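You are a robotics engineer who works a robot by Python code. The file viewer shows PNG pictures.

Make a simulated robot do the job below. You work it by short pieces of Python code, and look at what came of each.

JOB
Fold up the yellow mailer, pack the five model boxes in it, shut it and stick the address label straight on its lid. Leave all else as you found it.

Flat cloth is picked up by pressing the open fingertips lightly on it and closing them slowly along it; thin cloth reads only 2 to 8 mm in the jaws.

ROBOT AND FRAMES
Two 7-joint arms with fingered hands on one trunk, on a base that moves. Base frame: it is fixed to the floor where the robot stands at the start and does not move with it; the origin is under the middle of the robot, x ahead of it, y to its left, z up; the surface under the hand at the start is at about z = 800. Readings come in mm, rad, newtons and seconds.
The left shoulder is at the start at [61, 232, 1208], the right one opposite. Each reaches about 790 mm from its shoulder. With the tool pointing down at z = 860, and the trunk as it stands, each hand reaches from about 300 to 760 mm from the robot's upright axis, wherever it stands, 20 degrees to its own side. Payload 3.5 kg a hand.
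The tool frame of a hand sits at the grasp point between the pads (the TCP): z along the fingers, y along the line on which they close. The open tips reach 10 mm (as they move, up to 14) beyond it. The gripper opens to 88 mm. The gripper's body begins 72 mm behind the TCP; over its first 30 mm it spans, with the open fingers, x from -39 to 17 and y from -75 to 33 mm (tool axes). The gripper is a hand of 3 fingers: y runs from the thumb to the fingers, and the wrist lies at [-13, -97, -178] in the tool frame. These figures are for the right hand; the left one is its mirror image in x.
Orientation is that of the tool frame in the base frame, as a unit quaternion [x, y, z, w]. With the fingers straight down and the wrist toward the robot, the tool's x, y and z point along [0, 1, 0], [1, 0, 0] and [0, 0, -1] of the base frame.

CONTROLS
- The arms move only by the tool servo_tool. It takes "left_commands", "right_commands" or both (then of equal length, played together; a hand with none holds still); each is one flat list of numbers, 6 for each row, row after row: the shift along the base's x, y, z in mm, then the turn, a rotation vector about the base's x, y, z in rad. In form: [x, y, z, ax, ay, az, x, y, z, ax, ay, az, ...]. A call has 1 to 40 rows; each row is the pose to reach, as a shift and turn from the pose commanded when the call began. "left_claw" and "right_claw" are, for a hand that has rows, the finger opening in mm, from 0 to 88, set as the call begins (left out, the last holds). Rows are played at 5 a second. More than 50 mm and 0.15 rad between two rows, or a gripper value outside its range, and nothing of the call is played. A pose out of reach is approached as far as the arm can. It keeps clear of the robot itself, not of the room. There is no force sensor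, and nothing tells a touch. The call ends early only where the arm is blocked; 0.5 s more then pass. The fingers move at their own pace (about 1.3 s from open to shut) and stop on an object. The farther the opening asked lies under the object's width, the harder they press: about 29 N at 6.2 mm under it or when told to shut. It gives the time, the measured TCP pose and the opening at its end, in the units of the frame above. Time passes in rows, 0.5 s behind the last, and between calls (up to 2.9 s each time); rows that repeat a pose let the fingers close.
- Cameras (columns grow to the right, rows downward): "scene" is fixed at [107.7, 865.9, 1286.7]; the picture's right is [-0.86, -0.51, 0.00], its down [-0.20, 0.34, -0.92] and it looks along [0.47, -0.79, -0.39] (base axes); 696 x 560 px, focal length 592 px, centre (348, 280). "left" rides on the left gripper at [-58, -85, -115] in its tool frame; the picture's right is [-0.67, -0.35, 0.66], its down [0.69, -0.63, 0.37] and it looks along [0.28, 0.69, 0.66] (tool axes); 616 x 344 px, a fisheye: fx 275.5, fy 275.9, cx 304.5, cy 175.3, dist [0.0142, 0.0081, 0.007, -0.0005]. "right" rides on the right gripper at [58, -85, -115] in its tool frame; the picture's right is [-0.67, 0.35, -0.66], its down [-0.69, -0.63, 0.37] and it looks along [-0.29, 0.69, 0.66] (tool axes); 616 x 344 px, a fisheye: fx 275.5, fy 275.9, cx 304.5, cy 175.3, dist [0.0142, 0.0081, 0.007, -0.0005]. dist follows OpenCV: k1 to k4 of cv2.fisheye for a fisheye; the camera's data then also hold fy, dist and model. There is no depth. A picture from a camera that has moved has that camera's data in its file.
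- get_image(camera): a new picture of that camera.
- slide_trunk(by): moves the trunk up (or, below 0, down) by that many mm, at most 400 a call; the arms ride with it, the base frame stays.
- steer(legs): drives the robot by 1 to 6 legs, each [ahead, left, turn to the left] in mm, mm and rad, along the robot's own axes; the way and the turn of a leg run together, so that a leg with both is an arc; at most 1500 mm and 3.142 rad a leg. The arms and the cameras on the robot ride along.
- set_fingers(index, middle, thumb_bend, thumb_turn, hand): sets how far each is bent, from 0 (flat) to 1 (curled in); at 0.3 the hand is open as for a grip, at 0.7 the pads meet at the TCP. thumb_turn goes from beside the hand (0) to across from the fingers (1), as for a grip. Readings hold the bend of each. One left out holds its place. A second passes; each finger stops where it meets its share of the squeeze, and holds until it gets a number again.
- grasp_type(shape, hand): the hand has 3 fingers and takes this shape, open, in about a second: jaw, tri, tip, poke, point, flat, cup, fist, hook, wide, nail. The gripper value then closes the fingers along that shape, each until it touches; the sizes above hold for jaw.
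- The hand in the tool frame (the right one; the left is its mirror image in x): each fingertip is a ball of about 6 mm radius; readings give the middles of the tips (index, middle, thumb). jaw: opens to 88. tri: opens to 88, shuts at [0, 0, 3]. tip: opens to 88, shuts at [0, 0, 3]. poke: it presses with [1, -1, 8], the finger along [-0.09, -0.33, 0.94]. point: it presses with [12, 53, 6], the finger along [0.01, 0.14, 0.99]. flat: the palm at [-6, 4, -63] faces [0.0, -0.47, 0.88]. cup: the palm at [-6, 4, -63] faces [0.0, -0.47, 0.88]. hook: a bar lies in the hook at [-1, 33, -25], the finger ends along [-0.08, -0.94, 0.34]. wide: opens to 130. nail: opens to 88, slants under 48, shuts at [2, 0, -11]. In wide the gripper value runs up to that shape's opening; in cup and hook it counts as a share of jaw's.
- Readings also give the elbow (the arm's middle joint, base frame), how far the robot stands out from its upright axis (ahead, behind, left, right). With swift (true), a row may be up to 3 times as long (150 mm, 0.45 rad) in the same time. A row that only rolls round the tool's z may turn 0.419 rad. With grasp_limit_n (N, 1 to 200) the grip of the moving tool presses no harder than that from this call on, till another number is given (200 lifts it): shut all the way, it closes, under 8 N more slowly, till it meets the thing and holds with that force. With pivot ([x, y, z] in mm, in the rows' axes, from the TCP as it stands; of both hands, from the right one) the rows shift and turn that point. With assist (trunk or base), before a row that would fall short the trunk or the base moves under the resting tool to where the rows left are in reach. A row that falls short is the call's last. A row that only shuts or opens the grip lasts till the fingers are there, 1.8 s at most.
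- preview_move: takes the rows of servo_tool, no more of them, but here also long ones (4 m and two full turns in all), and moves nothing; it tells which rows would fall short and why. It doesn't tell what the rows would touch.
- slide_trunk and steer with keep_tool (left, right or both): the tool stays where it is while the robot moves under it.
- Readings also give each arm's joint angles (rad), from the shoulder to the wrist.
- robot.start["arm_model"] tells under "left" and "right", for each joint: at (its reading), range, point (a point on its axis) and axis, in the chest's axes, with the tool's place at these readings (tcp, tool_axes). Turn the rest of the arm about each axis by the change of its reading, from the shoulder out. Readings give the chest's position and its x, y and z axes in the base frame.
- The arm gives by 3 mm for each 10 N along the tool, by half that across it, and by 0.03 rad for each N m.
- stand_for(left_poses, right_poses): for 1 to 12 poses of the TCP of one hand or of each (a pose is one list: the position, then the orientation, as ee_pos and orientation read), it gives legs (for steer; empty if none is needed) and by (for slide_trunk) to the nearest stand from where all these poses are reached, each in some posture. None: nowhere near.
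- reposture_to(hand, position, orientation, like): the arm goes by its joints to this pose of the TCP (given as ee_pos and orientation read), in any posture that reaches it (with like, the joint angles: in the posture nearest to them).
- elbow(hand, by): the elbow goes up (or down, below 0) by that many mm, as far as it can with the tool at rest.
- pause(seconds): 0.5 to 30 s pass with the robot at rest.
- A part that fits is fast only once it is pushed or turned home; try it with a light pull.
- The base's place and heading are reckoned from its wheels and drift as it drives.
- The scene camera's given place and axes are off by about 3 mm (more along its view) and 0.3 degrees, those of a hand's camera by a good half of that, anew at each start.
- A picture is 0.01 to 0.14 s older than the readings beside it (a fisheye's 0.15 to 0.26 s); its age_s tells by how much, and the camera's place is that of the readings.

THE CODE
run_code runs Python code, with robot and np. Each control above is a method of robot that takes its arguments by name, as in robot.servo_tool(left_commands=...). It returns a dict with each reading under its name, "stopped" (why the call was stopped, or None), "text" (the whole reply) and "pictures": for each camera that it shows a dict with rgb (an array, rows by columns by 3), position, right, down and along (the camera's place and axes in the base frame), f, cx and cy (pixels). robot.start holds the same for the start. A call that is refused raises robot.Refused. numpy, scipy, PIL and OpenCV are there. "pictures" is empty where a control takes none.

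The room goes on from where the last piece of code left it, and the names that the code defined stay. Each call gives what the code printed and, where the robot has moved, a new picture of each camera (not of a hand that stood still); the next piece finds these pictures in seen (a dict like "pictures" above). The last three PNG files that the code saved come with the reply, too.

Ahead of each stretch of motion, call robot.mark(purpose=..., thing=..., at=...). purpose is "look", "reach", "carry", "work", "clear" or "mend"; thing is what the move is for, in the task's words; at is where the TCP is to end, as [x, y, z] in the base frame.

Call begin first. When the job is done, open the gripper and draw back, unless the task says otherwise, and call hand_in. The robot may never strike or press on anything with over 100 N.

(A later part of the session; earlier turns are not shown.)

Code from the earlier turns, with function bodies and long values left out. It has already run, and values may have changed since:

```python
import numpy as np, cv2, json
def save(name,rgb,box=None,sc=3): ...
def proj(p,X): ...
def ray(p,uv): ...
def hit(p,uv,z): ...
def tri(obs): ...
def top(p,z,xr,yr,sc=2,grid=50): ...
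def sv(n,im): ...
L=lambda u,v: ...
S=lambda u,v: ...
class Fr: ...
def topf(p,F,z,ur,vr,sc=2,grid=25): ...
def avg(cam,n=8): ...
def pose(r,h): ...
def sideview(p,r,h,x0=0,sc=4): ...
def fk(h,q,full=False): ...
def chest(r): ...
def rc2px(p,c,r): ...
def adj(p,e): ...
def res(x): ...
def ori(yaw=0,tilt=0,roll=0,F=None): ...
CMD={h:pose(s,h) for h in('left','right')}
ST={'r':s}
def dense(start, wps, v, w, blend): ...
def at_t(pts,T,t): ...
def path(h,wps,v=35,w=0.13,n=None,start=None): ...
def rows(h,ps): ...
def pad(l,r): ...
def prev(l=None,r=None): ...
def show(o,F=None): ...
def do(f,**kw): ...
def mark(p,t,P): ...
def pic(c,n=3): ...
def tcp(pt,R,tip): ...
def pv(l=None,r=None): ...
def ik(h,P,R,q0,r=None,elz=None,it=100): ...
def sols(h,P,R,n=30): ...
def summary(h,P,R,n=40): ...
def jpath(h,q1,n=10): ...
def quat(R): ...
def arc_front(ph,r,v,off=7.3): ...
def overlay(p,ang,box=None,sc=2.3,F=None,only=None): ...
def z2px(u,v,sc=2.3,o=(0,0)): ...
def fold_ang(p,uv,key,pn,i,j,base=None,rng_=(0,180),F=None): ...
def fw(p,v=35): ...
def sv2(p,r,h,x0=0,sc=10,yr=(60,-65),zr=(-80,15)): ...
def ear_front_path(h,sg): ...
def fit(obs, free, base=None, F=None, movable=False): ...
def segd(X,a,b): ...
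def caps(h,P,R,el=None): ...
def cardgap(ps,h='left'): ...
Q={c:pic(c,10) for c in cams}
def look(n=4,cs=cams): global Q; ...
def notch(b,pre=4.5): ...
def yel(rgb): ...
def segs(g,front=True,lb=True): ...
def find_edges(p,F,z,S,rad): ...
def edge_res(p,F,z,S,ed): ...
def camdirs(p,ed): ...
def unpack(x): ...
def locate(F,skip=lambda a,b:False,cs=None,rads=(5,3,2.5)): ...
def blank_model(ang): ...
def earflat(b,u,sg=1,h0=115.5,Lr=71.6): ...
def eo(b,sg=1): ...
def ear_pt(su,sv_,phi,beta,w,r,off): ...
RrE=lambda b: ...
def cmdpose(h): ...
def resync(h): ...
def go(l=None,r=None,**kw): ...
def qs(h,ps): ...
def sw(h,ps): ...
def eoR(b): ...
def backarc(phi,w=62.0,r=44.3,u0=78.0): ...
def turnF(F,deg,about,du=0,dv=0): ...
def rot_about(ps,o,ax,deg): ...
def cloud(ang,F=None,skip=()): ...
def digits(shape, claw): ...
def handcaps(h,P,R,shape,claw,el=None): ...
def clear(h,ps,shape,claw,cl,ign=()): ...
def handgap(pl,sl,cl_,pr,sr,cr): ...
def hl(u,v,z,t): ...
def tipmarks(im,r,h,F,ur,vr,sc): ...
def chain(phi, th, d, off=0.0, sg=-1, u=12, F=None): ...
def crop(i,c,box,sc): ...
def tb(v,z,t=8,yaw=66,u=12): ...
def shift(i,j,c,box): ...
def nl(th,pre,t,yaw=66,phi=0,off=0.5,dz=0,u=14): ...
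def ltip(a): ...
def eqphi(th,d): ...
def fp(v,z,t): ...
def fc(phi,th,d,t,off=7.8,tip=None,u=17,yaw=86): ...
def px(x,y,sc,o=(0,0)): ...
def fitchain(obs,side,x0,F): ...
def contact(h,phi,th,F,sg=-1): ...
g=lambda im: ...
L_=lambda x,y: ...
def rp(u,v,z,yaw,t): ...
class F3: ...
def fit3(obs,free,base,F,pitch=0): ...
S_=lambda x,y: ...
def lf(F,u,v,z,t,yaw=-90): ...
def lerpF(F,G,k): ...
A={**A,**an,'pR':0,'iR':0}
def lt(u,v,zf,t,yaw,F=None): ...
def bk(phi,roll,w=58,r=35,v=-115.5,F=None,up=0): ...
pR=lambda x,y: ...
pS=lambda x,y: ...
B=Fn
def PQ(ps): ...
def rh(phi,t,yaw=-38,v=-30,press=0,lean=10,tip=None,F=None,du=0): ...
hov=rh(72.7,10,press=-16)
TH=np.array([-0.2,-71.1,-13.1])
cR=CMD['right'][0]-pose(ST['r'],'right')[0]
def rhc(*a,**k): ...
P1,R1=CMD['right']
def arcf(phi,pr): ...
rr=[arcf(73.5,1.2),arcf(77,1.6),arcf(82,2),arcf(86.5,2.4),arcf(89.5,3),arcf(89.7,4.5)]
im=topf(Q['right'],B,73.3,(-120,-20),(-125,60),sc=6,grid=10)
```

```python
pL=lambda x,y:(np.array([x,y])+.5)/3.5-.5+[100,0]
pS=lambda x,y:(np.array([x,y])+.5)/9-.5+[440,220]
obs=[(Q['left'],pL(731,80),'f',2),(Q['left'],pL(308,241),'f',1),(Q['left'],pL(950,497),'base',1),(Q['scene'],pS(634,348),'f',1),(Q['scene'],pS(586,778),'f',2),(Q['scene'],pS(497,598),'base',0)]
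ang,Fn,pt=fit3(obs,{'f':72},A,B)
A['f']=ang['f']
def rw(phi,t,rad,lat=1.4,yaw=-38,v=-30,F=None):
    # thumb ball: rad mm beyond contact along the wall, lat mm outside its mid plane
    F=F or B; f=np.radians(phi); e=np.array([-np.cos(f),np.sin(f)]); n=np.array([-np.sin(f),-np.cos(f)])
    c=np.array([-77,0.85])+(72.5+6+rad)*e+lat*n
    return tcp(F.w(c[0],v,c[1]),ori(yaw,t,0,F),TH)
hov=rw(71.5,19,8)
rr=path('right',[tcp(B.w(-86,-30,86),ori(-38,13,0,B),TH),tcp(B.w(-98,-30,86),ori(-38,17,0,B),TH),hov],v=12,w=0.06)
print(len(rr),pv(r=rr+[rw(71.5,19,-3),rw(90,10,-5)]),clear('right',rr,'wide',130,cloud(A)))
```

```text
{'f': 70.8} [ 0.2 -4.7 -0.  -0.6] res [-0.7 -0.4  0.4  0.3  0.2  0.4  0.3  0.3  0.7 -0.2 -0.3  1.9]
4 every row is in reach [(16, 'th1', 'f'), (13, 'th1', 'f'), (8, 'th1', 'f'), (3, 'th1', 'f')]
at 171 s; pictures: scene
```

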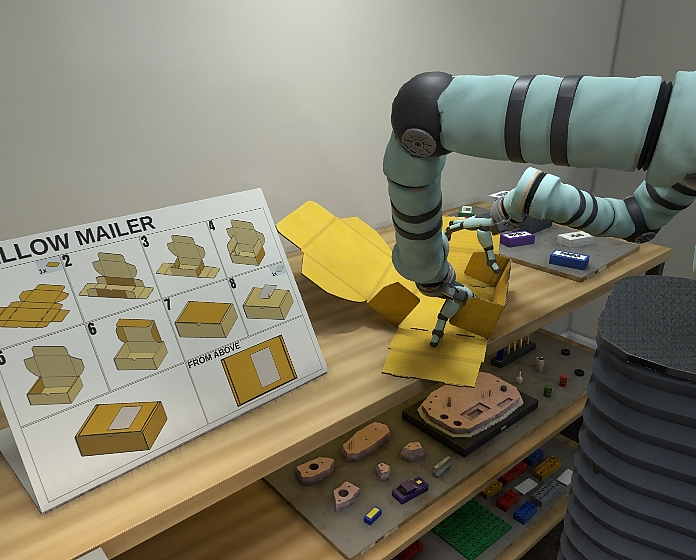

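```python
hov=rw(70.8,19,6)
rr=path('right',[tcp(B.w(-86,-30,85),ori(-38,13,0,B),TH),tcp(B.w(-98,-30,84),ori(-38,17,0,B),TH),hov],v=12,w=0.06)
mark('mend','top edge of the front wall of the yellow mailer',hov[0])
o=go(None,rr)
look(6)
def marks(p,pts,box,sc,rad=None):
    im=cv2.resize(np.ascontiguousarray(p['rgb'][box[1]:box[3],box[0]:box[2]]),None,fx=sc,fy=sc,interpolation=cv2.INTER_CUBIC)
    im=(255*(im/255.)**0.7).astype(np.uint8)
    for X in pts:
        q=(proj(p,np.array(X,float))-box[:2]+.5)*sc-.5; c=(int(round(q[0])),int(round(q[1])))
        cv2.drawMarker(im,c,(0,255,0),cv2.MARKER_CROSS,10,1)
        if rad:
            q2=(proj(p,np.array(X,float)+rad*np.array(p['right']))-box[:2]+.5)*sc-.5; cv2.circle(im,c,int(np.linalg.norm(q2-q)),(0,255,0),1)
    return im
def line(im,p,a,b,box,sc,n=60,col=(255,0,0)):
    for X in a+np.linspace(0,1,n)[:,None]*(b-a):
        q=(proj(p,X)-box[:2]+.5)*sc-.5; cv2.circle(im,(int(round(q[0])),int(round(q[1]))),1,col,-1)
    return im
def tipsW(h,r=None):
    r=r or ST['r']; P,R=pose(r,h); return P+np.array(r[h+'_fingertips'])@R.T
def thumbviews(phi,bl=(150,10,260,100),bs=(480,240,540,310)):
    f=np.radians(phi); e=lambda v:B.w(-77-72.5*np.cos(f),v,0.85+72.5*np.sin(f))
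    T=tipsW('right')[2:]
    sv('l.png',line(marks(Q['left'],T,bl,10,6),Q['left'],e(-115.5),e(115.5),bl,10))
    sv('s.png',line(marks(Q['scene'],T,bs,14,6),Q['scene'],e(-115.5),e(115.5),bs,14))
    z=0.85+72.5*np.sin(f); im=topf(Q['right'],B,z,(-125,-55),(-125,40),sc=6,grid=10); tipmarks(im,ST['r'],'right',B,(-125,-55),(-125,40),6); sv('t.png',im)
thumbviews(70.8)
```

```text
t 172.5 stopped None
left tcp(box) [-22.3 103.4   0.9] err [ 1.9 -1.8  4.9] [-0.9  0.2  0.4] w 116.8 wide [0.2, 0.2, 0.0, 1.0]
   tips tool [[-5.4, 63.4, -5.9], [8.5, 64.1, -6.0], [-0.3, -66.0, -8.2]] box [[-55.4, 49.3, 8.3], [-43.3, 42.4, 8.5], [7.1, 162.7, 7.5]]
   q [1.735, 0.428, -2.229, 1.525, 0.054, 0.339, 1.168] elbow [365.2, 240.0, 1206.0]
right tcp(box) [-49.3 -73.1  90.6] err [ 0.4  0.8 -0.4] [ 0.1  0.1 -0.1] w 129.6 wide [0.13, 0.15, 0.0, 1.0]
   tips tool [[4.9, 69.4, -12.4], [-9.7, 71.6, -11.0], [-0.2, -71.1, -13.1]] box [[2.3, -107.3, 124.8], [-4.7, -120.3, 124.2], [-105.7, -29.2, 80.0]]
   q [0.414, 0.644, -0.766, 2.299, 0.522, -2.253, 2.091] elbow [161.1, -396.1, 945.9]
chest [2.5, -0.5, 1183.5] [-1.4, 4.1, 0.002]
at 173 s; pictures: scene, right, l.png, s.png, t.png
```

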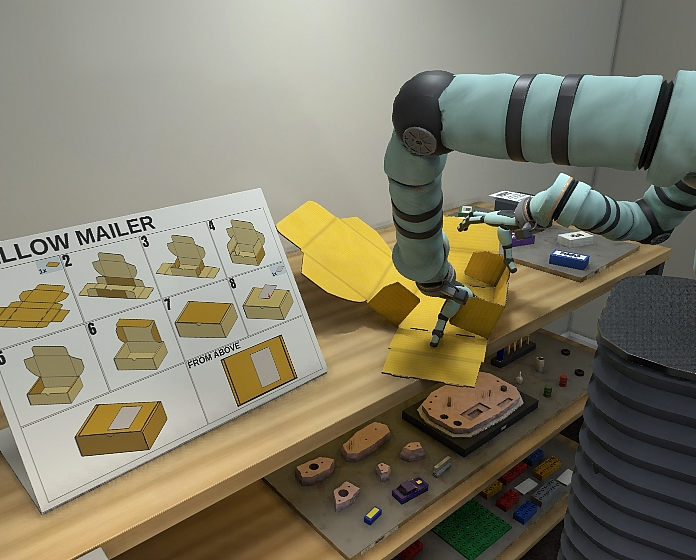

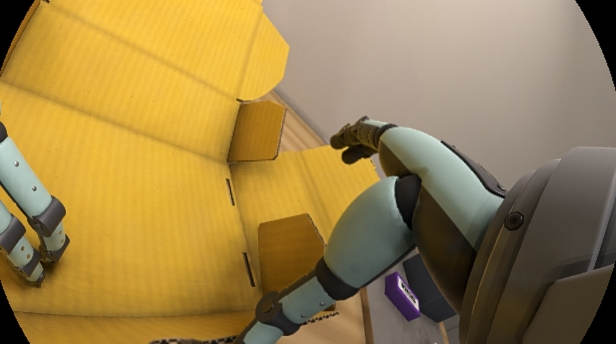

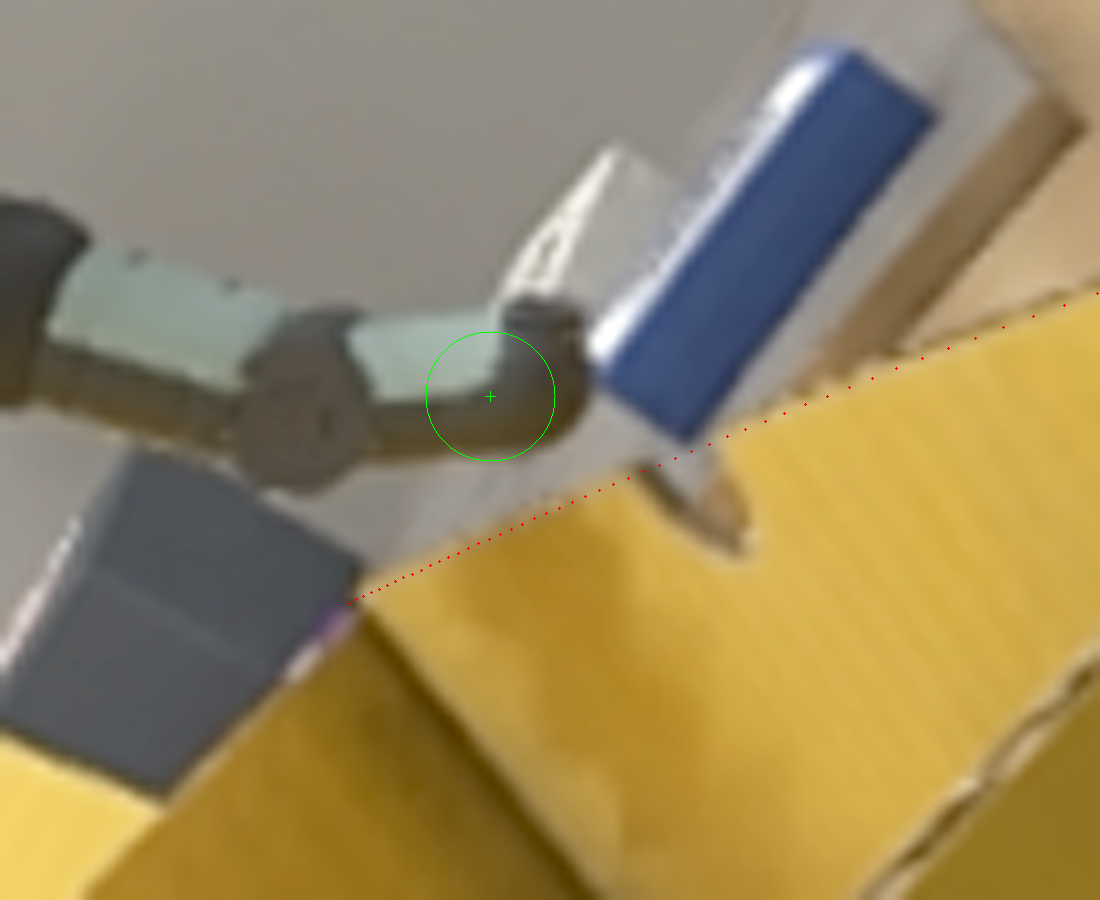

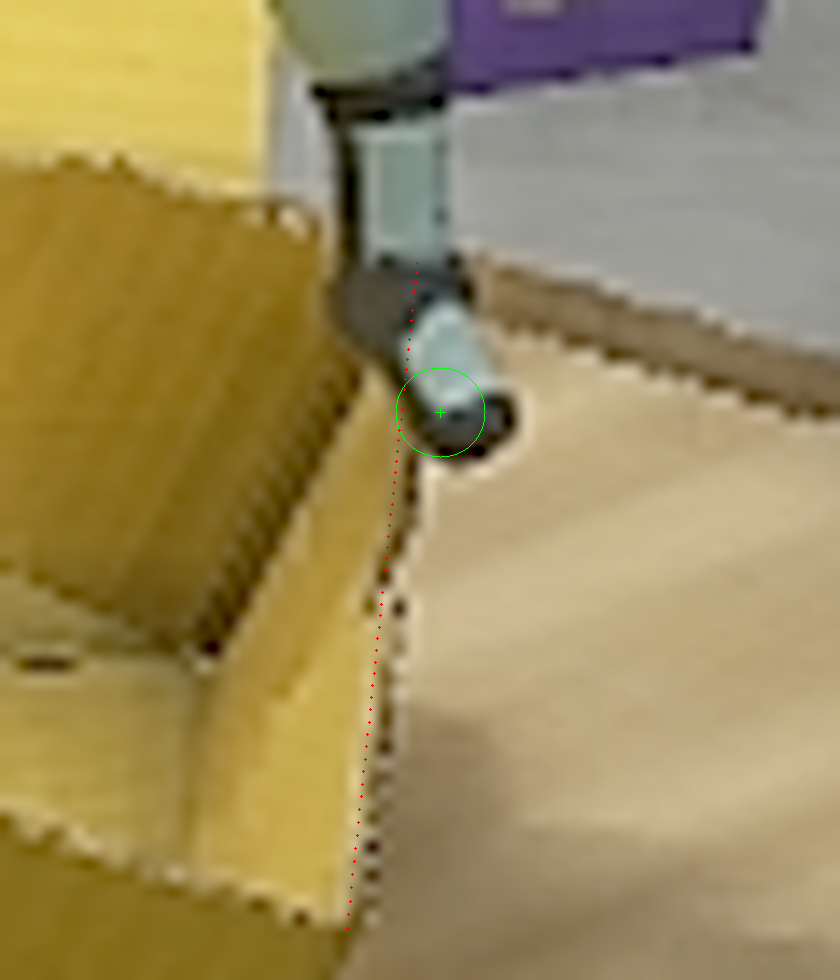

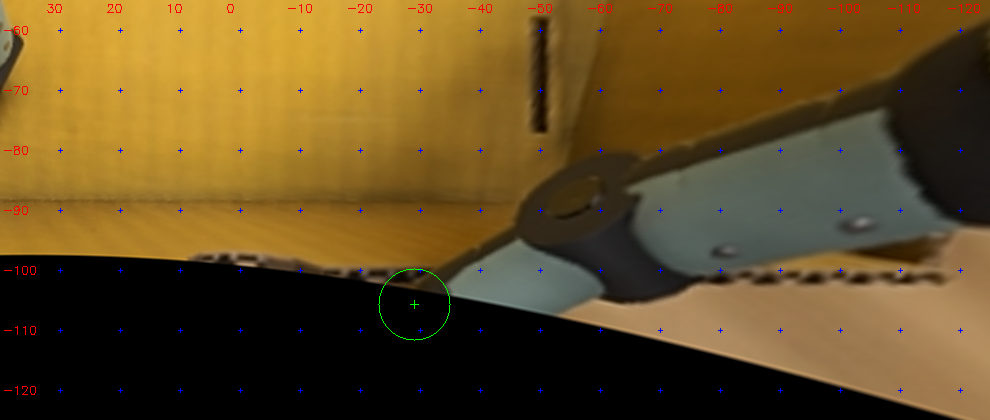

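```python
rr=[rw(70.8,19,2,1.2),rw(70.8,19,-1,1.2),rw(71,19,-3,1.2),rw(73,18,-3.5,1.2),rw(77,16,-3.5,1.2)]
mark('work','front wall of the yellow mailer: stand it upright and hold it',rw(90,10,-6)[0])
o=go(None,rr)
look(6); thumbviews(77)
```

```text
t 174.0 stopped None
left tcp(box) [-22.9 102.3   0.6] err [ 1.2 -2.8  4.6] [-1.5  0.2  0.4] w 118.8 wide [0.2, 0.21, 0.0, 1.0]
   tips tool [[-5.4, 63.4, -5.9], [9.3, 64.3, -5.3], [0.7, -67.7, -8.4]] box [[-56.1, 48.3, 8.6], [-43.4, 40.9, 8.1], [8.1, 162.8, 6.7]]
   q [1.726, 0.431, -2.222, 1.524, 0.052, 0.34, 1.161] elbow [363.1, 237.9, 1202.4]
right tcp(box) [-39.2 -73.9  82.3] err [-0.9  0.2  1.6] [0.3 0.2 0.3] w 129.5 wide [0.13, 0.15, 0.0, 1.0]
   tips tool [[4.9, 69.4, -12.4], [-9.7, 71.6, -11.0], [-0.4, -71.0, -13.9]] box [[14.0, -108.9, 113.0], [7.1, -122.0, 112.2], [-96.5, -30.1, 76.5]]
   q [0.436, 0.635, -0.737, 2.244, 0.581, -2.211, 2.059] elbow [168.0, -390.9, 949.4]
chest [1.4, -2.2, 1183.2] [-1.4, 4.1, 0.002]
at 174 s; pictures: scene, right, l.png, s.png, t.png
```

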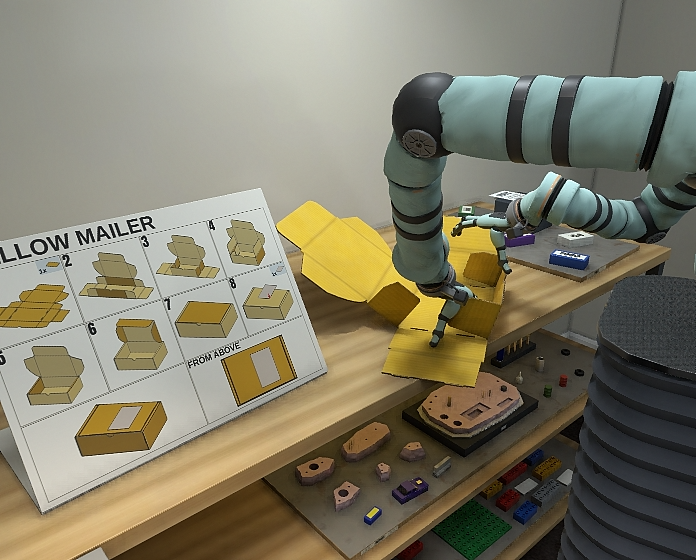

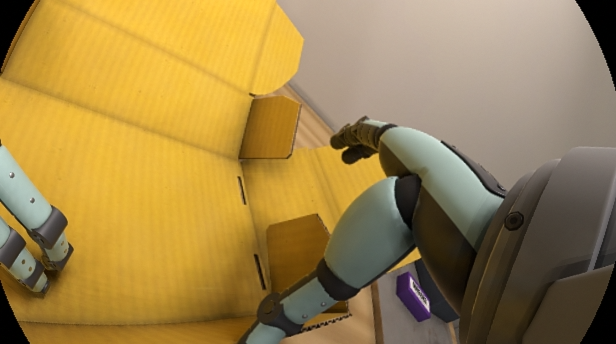

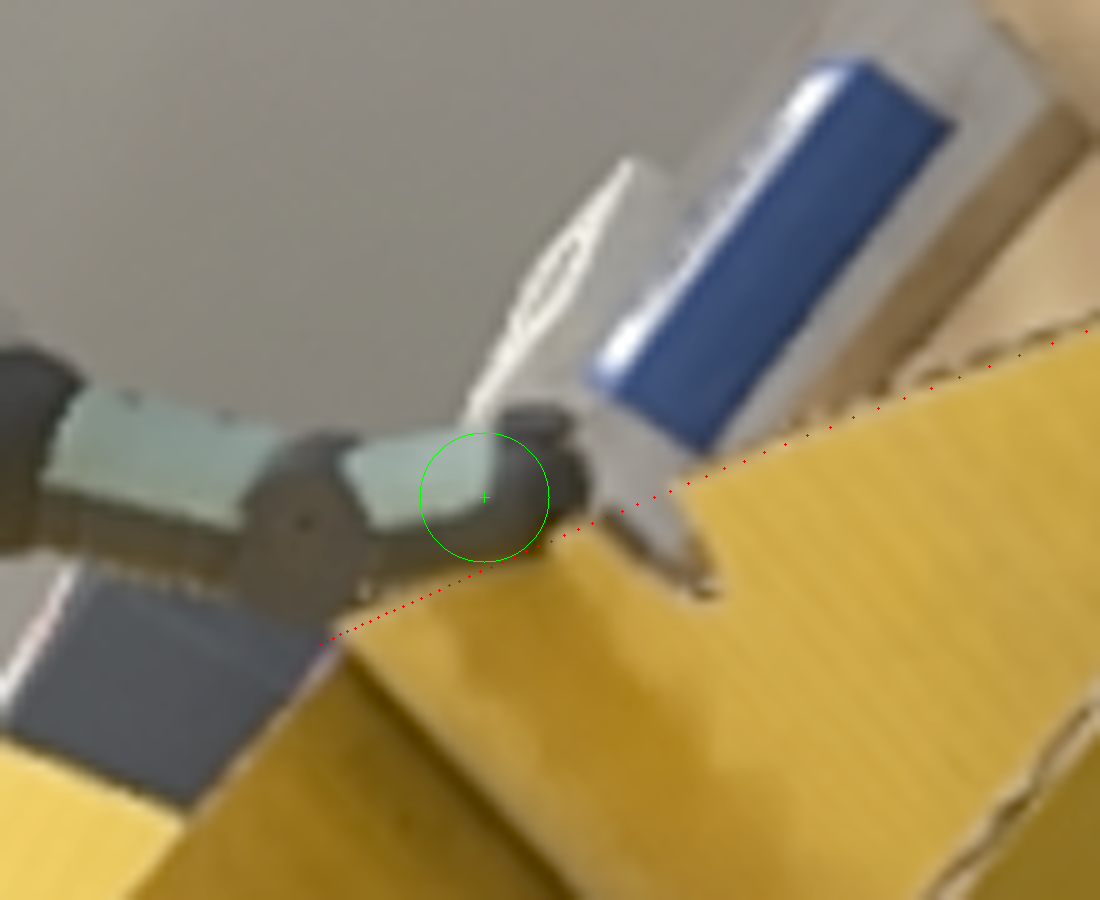

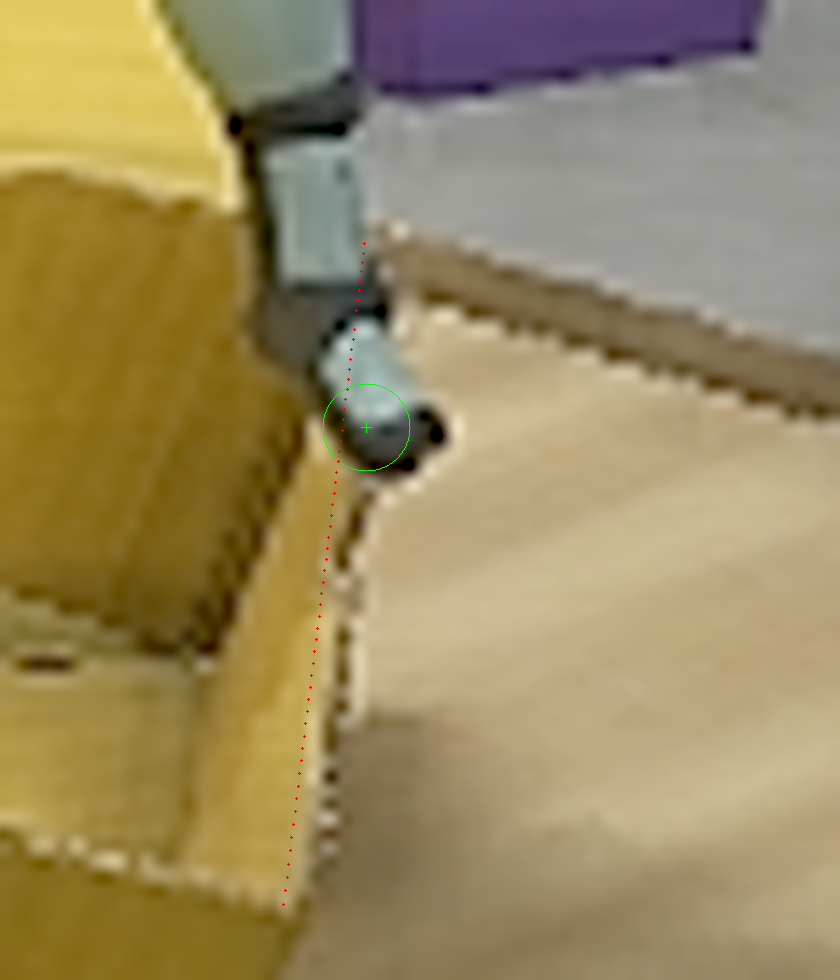

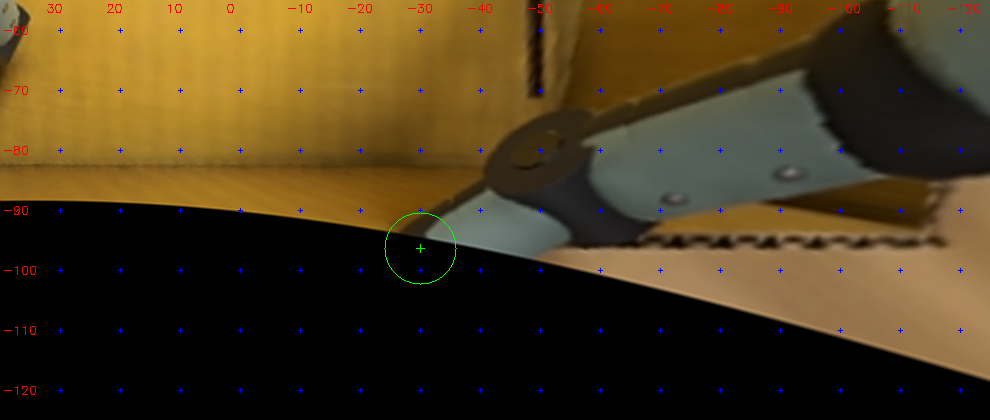

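```python
rr=[rw(81,14,-4,1.2),rw(85,12,-4.5,1.2),rw(88.5,10,-5,1.2),rw(90,9,-6,1.2),rw(90,9,-7,1.2)]
o=go(None,rr)
look(6); A['f']=90; thumbviews(90,(130,30,240,120),(465,240,525,310))
sv('l.png',overlay(Q['left'],A,(100,0,450,260),3.5))
```

```text
t 175.5 stopped None
left tcp(box) [-22.5 102.7   0.2] err [ 1.6 -2.4  4.2] [-1.7  0.3  0.4] w 120.1 wide [0.2, 0.21, 0.0, 1.0]
   tips tool [[-5.4, 63.4, -5.9], [9.1, 64.2, -5.8], [0.9, -68.9, -10.2]] box [[-55.7, 48.7, 8.4], [-43.1, 41.5, 8.5], [9.2, 164.3, 7.8]]
   q [1.723, 0.433, -2.22, 1.522, 0.051, 0.342, 1.157] elbow [364.6, 242.8, 1201.3]
right tcp(box) [-23.4 -75.4  75.1] err [-2.3 -1.   4.6] [0.6 0.6 0.4] w 129.5 wide [0.13, 0.15, 0.0, 1.0]
   tips tool [[4.9, 69.4, -12.4], [-9.7, 71.6, -11.0], [0.8, -70.9, -13.8]] box [[32.5, -112.4, 97.3], [25.5, -125.4, 96.2], [-80.1, -30.7, 78.7]]
   q [0.478, 0.599, -0.649, 2.154, 0.744, -2.203, 1.997] elbow [184.2, -381.0, 951.0]
chest [1.3, -1.9, 1183.2] [-1.4, 4.1, 0.002]
at 176 s; pictures: scene, right, s.png, t.png, l.png
```

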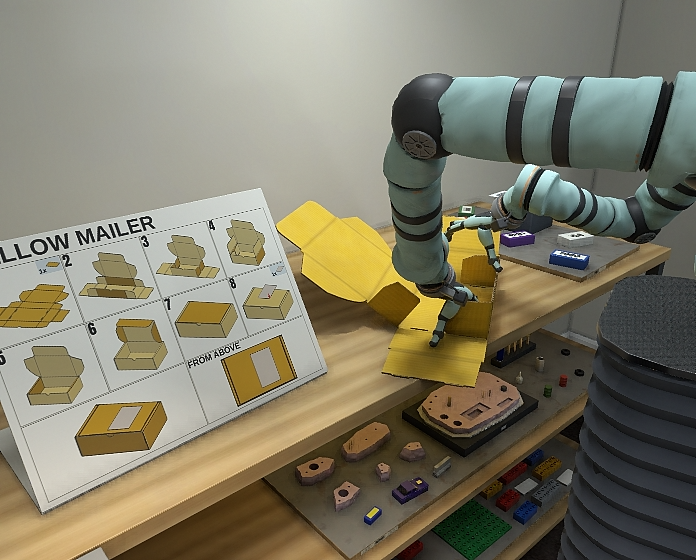

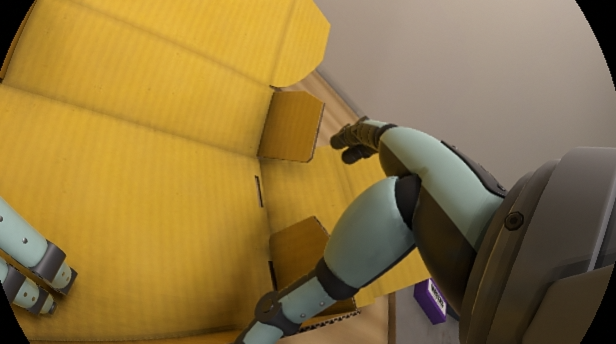

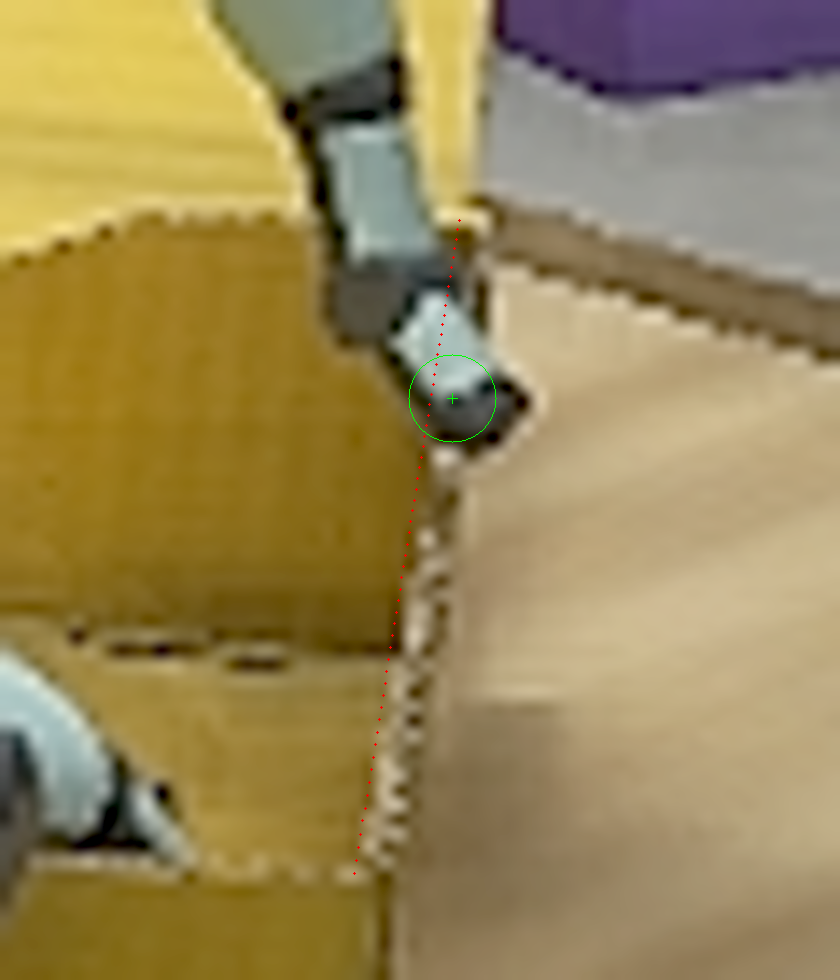

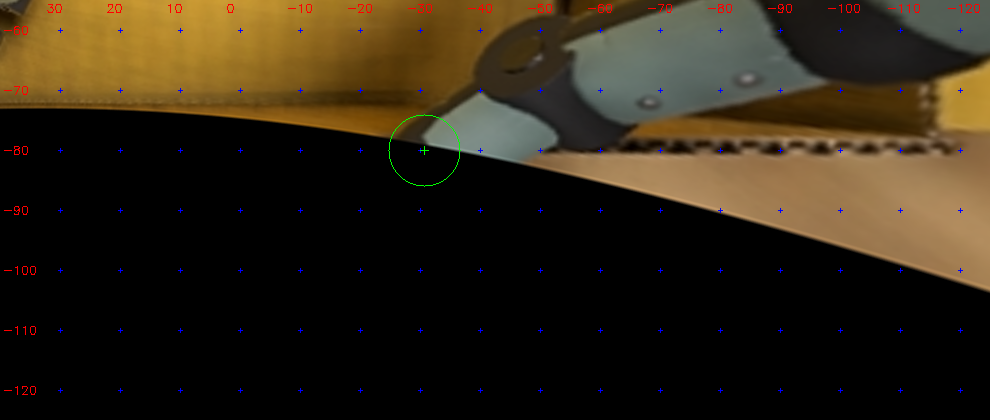

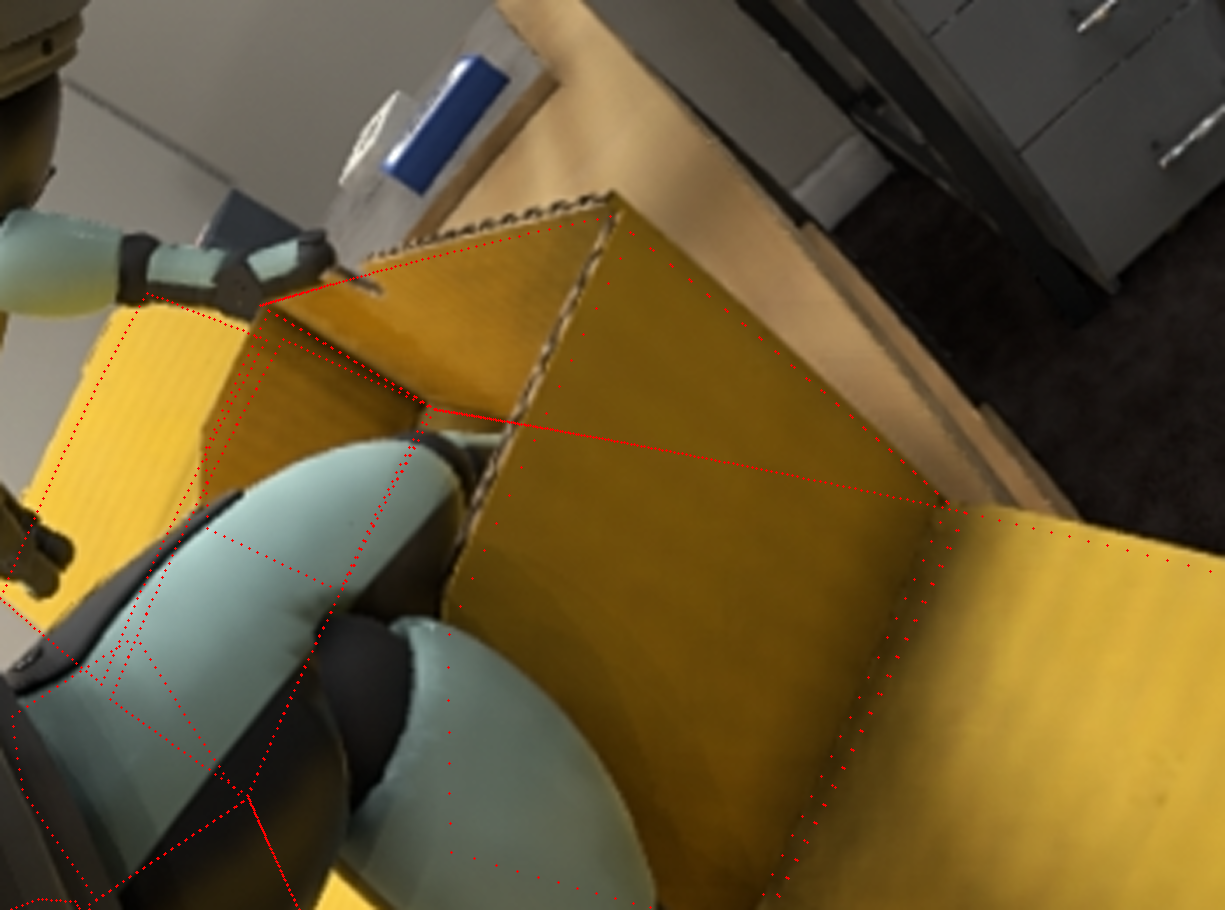

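```python
JL=np.array([1.,0,2.5])
def bkl(phi,lean,w=58,r=35,v=116,F=None,up=0):
    F=F or B; f=np.radians(phi); R=ori(-88,0,-lean,F); P,R=tcp(F.w(77+r*np.cos(f)-w*np.sin(f),v,1+r*np.sin(f)+w*np.cos(f)),R,JL); return (P-R[:,2]*up,R)
p=bkl(35,10); print(np.round(B.l(p[0]),1),np.round(B.l(p[0]+p[1]@[13,-97,-178])))
P0,R0_=CMD['left']
l1=path('left',[(P0+[0,0,25],R0_,20),(B.w(-8,110,72),ori(-108,0,-2,B))],v=35)
pre=bkl(35,8,up=40,v=118)
l2=path('left',[(B.w(30,116,108),ori(-97,0,-5,B)),pre],v=35,start=l1[-1])
arc=[bkl(35,8)]+[bkl(ph,8-(ph-35)*0.68) for ph in (45,55,65,75,83,88)]
print(len(l1),len(l2),pv(l=l1+l2+arc),cardgap(l1+l2+arc))
cl=cloud(A)
print(clear('left',l1,'wide',116,cl)); print(clear('left',l2,'wide',[100,85,70,55,50,50][:len(l2)],cl))
for ph,ps in zip((35,45,55,65,75,83,88),arc): print(ph,clear('left',[ps],'jaw',4,cloud({**A,'b':ph},skip=('ebL',))),clear('right',[CMD['right']],'wide',130,cloud({**A,'b':ph},skip=('f',))))
print(handgap(l1+l2+arc,'wide',116,[CMD['right']],'wide',130))
```

```text
[ 71.9 116.   71.2] [112. 214. 244.]
3 3 every row is in reach (np.float64(101.80191247746458), 'wrist', 6)
[(4, 'th3', 'efL'), (21, 'ix1', 'f'), (37, 'ix1', 'f')]
[(55, 'th2', 'ebL'), (52, 'th1', 'ebL'), (41, 'th1', 'ebL')]
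35 [(45, 'md1', 'b')] [(20, 'ix1', 'ebR')]
45 [(44, 'md1', 'b')] [(16, 'ix1', 'ebR')]
55 [(43, 'ix1', 'efL')] [(9, 'ix1', 'ebR')]
65 [(32, 'ix1', 'efL')] [(5, 'ix1', 'ebR')]
75 [(24, 'th2', 'efL')] [(10, 'ix1', 'ebR')]
83 [(15, 'th2', 'efL')] [(12, 'ix1', 'ebR')]
88 [(11, 'th2', 'efL')] [(15, 'ix1', 'ebR')]
[(78, 'palm1', 'cam'), (60, 'palm1', 'cam'), (47, 'ix2', 'cam'), (56, 'ix2', 'cam'), (82, 'ix2', 'cam'), (120, 'ix2', 'cam'), (124, 'ix2', 'cam'), (107, 'palm1', 'cam'), (92, 'palm1', 'cam'), (82, 'palm1', 'cam'), (76, 'palm1', 'cam'), (75, 'palm1', 'cam'), (77, 'palm1', 'cam')]
at 176 s; pictures: scene
```

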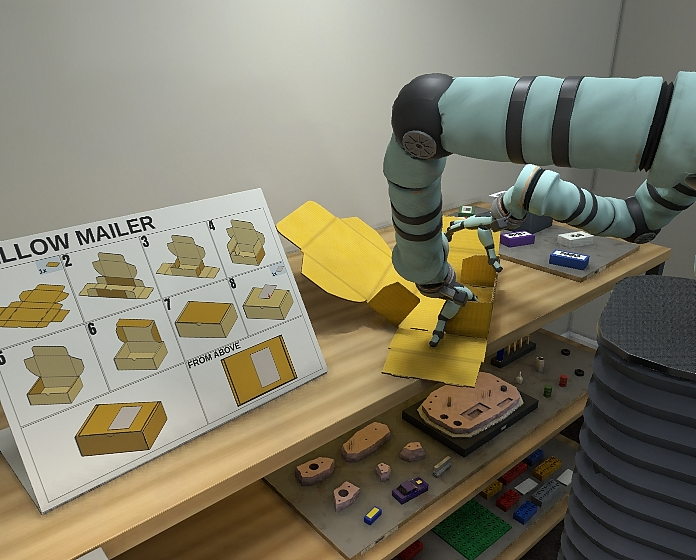

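```python
gl=bkl(35,8,v=118)
l1=path('left',[(P0+[0,0,25],R0_,20),(B.w(-2,112,62),ori(-106,0,-2,B))],v=30)
l2=path('left',[(B.w(36,117,76),ori(-95,0,-5,B)),gl],v=20,start=l1[-1])
print(clear('left',l1,'wide',116,cl),clear('left',l2,'jaw',[88,80,65,50,40][:len(l2)],cl),handgap(l1+l2,'wide',116,[CMD['right']],'wide',130))
mark('reach','left back ear of the yellow mailer',gl[0])
o=go(l1,None,quiet=True); o=go(l2,None,lc=36)
look()
sv('l.png',overlay(Q['left'],A,None,2.3))
sv('r.png',overlay(Q['right'],A,None,2.3))
sv('s.png',overlay(Q['scene'],A,(280,170,550,400),4))
```

```text
[(4, 'th3', 'efL'), (23, 'th3', 'efL'), (45, 'ix1', 'f')] [(37, 'th2', 'ebL'), (35, 'th2', 'ebL'), (27, 'th2', 'ebL'), (20, 'th3', 'ebL')] [(78, 'palm1', 'cam'), (64, 'palm1', 'cam'), (57, 'palm1', 'cam'), (69, 'ix2', 'cam'), (83, 'ix2', 'cam'), (103, 'ix2', 'cam'), (125, 'ix2', 'cam')]
t 178.1 stopped None
left tcp(box) [ 71.7 117.   71.8] err [-0.  -1.   0.6] [ 0.1 -0.1 -0.1] w 48.7 wide [0.51, 0.51, 0.45, 0.99]
   tips tool [[-5.1, 26.9, 2.1], [9.5, 26.9, 2.4], [-0.6, -33.8, 2.2]] box [[67.3, 89.9, 70.4], [81.7, 90.4, 68.1], [69.7, 150.7, 69.7]]
   q [1.902, 0.508, -2.346, 1.436, 0.26, 0.436, 1.475] elbow [357.7, 251.5, 1262.7]
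right tcp(box) [-22.2 -74.2  74.5] err [-1.1  0.1  4. ] [0.7 0.7 0.4] w 129.5 wide [0.13, 0.15, 0.0, 1.0]
   tips tool [[4.9, 69.4, -12.4], [-9.7, 71.6, -11.0], [-0.3, -70.9, -13.0]] box [[33.8, -111.3, 96.5], [26.8, -124.3, 95.4], [-79.4, -30.5, 77.5]]
   q [0.476, 0.595, -0.646, 2.155, 0.745, -2.208, 1.997] elbow [184.5, -380.4, 950.3]
chest [2.6, -0.8, 1183.2] [-1.4, 4.1, 0.002]
at 178 s; pictures: scene, left, l.png, r.png, s.png
```

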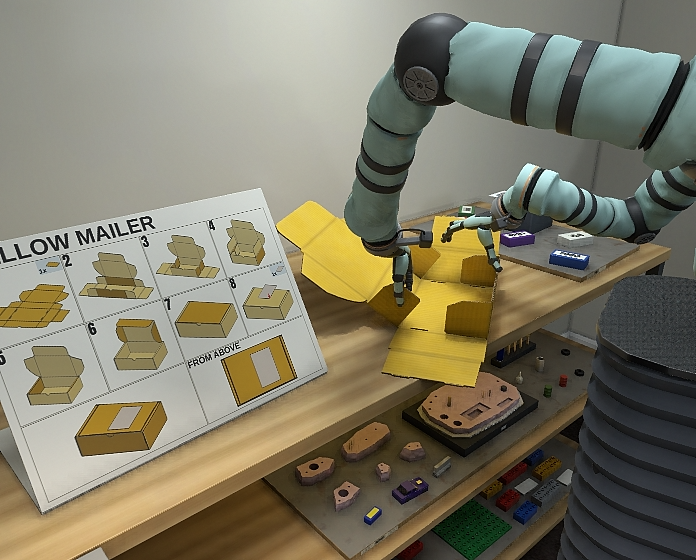

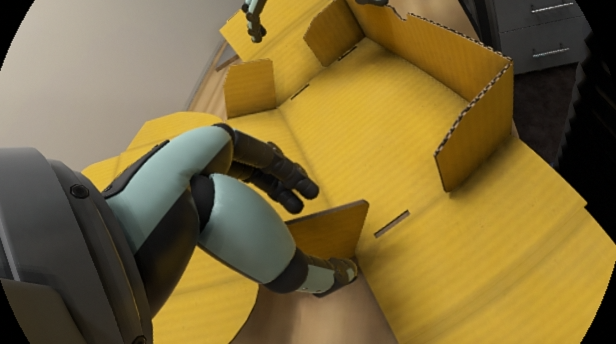

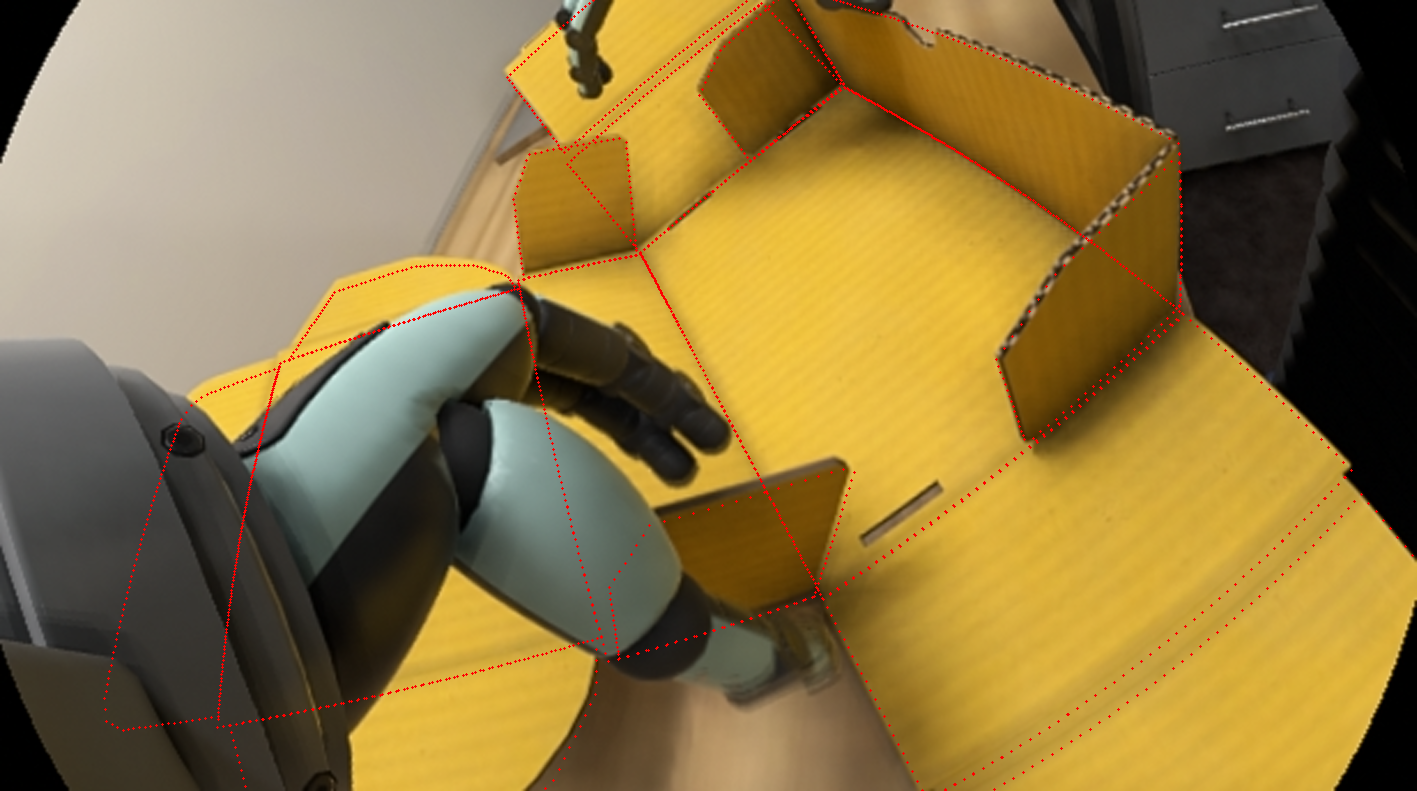

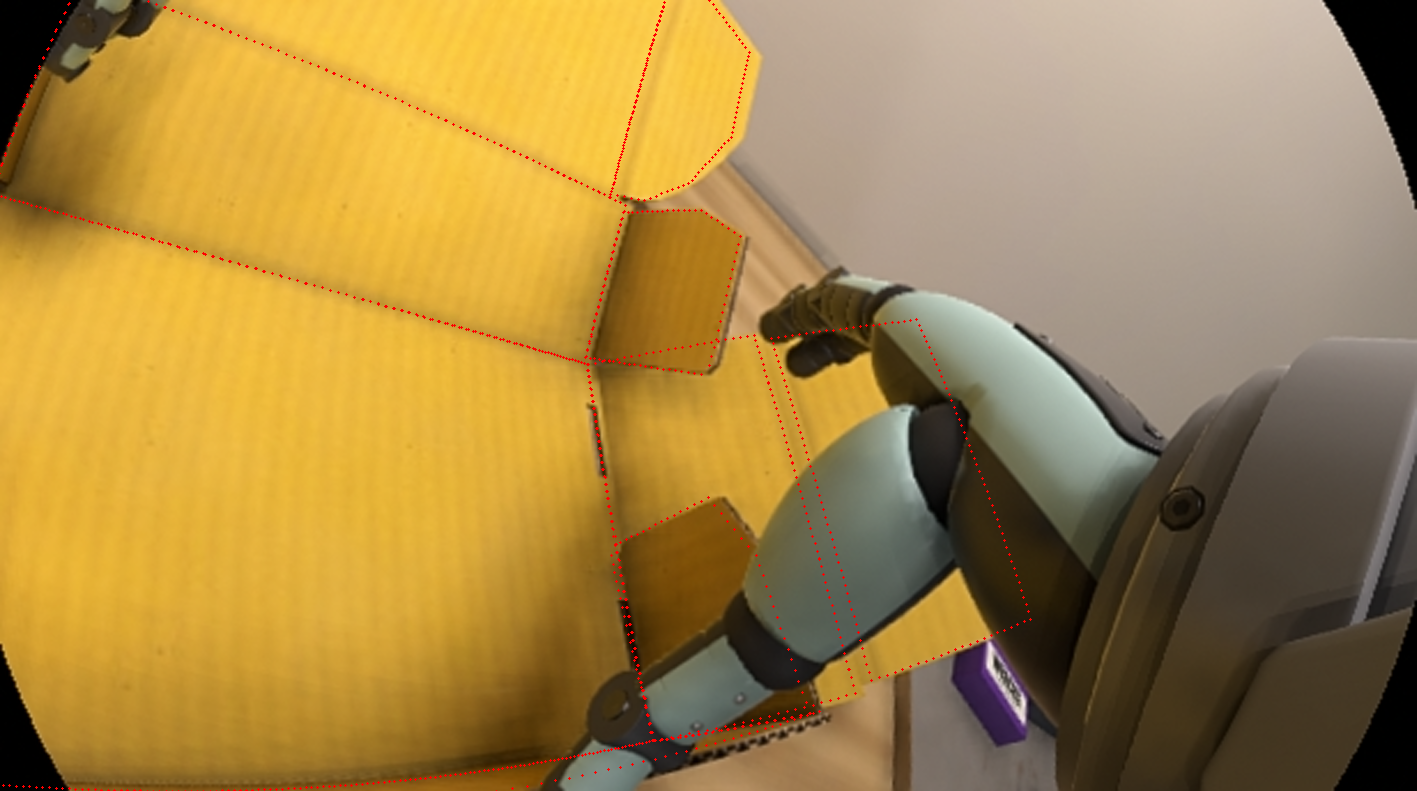

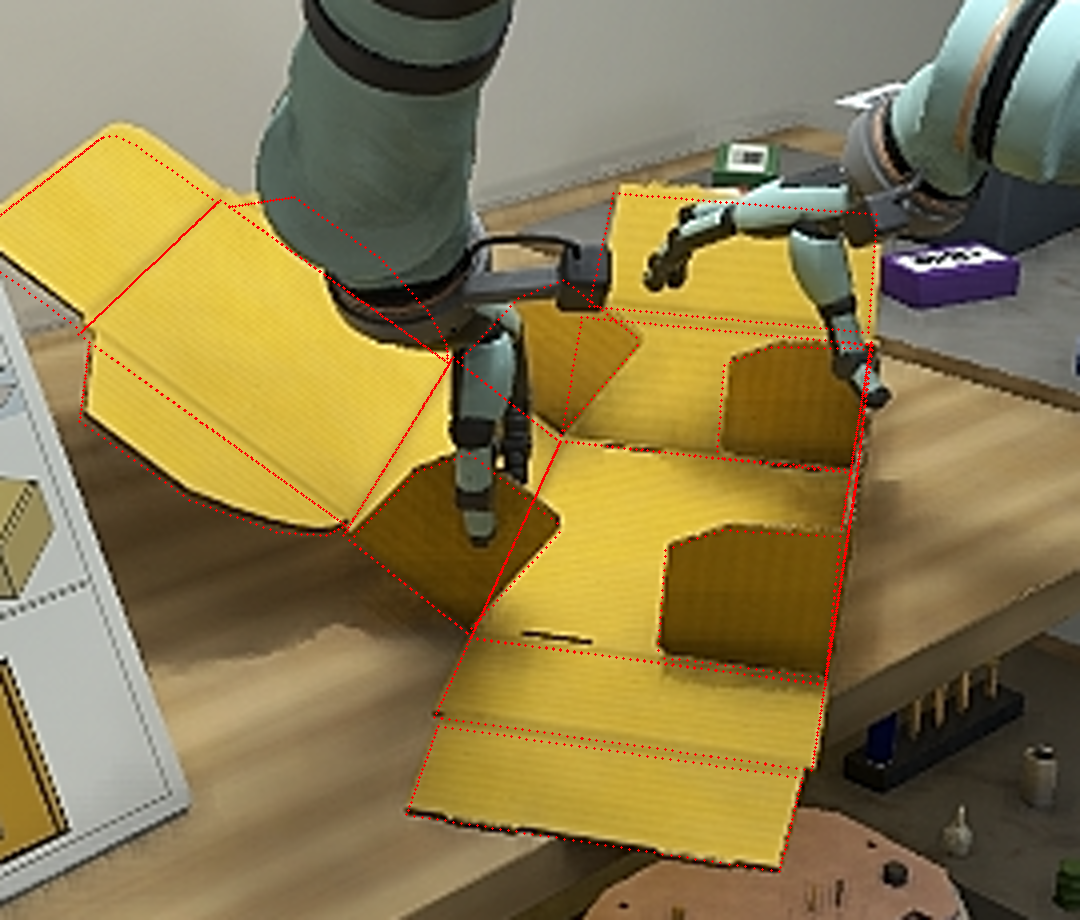

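```python
angs=(40,48,57,66,74,81,86,88)
arc=[bkl(ph,8-(ph-35)*0.68,v=118-2.5*(ph-35)/53) for ph in angs]
arc=[(P-[0,0,0.8*(ph-35)/53],R) for (P,R),ph in zip(arc,angs)]
mark('reach','left back ear of the yellow mailer',CMD['left'][0])
o=go([CMD['left']],None,lc=0,grasp_limit_n=9)
mark('work','back wall of the yellow mailer: stand it upright',arc[-1][0])
o=go(arc,None)
look(); A['b']=88; A['ebL']=90; A['lid']=0
sv('l.png',overlay(Q['left'],A,None,2.3))
sv('r.png',overlay(Q['right'],A,None,2.3))
sv('s.png',overlay(Q['scene'],A,(300,100,560,400),3.5))
```

```text
t 180.8 stopped None
left tcp(box) [ 71.  116.7  72. ] err [-0.7 -1.2  0.8] [ 0.2 -0.  -0.1] w 0.3 wide [0.7, 0.71, 0.69, 1.0]
   tips tool [[-4.5, 1.0, 3.6], [9.8, 4.9, 1.3], [-0.1, -9.3, 3.4]] box [[66.1, 115.6, 69.1], [80.7, 112.2, 69.3], [70.2, 126.0, 68.7]]
   q [1.902, 0.506, -2.347, 1.435, 0.26, 0.438, 1.477] elbow [359.0, 250.0, 1256.4]
right tcp(box) [-22.1 -74.3  74.4] err [-1.   0.1  3.9] [0.7 0.7 0.4] w 129.5 wide [0.13, 0.15, 0.0, 1.0]
   tips tool [[4.9, 69.4, -12.4], [-9.7, 71.6, -11.0], [-0.3, -70.9, -13.0]] box [[33.9, -111.3, 96.4], [26.9, -124.3, 95.3], [-79.3, -30.5, 77.4]]
   q [0.476, 0.595, -0.646, 2.155, 0.747, -2.208, 1.997] elbow [184.5, -380.4, 950.3]
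chest [2.7, -0.8, 1183.2] [-1.4, 4.1, 0.002]
t 182.8 stopped None
left tcp(box) [ 18.4 115.   40.1] err [ 0.2 -0.4  1.2] [-0.2 -0.1  0.2] w 0.3 wide [0.7, 0.71, 0.68, 1.0]
   tips tool [[-5.1, 2.8, 3.1], [9.8, 4.9, 1.3], [1.3, -7.3, 2.5]] box [[15.5, 112.1, 35.0], [27.8, 110.5, 43.6], [20.4, 122.4, 38.5]]
   q [1.768, 0.517, -2.159, 1.941, 0.339, -0.848, 1.576] elbow [362.9, 258.0, 1225.5]
right tcp(box) [-22.1 -74.1  74.5] err [-0.9  0.3  4. ] [0.7 0.7 0.4] w 129.8 wide [0.13, 0.15, 0.0, 1.0]
   tips tool [[4.9, 69.4, -12.4], [-9.7, 71.6, -11.0], [-0.3, -70.9, -13.0]] box [[34.0, -111.1, 96.5], [26.9, -124.1, 95.4], [-79.3, -30.3, 77.5]]
   q [0.476, 0.595, -0.646, 2.155, 0.747, -2.208, 1.997] elbow [184.5, -380.4, 950.3]
chest [2.8, -0.7, 1183.2] [-1.4, 4.1, 0.002]
at 183 s; pictures: scene, left, l.png, r.png, s.png
```

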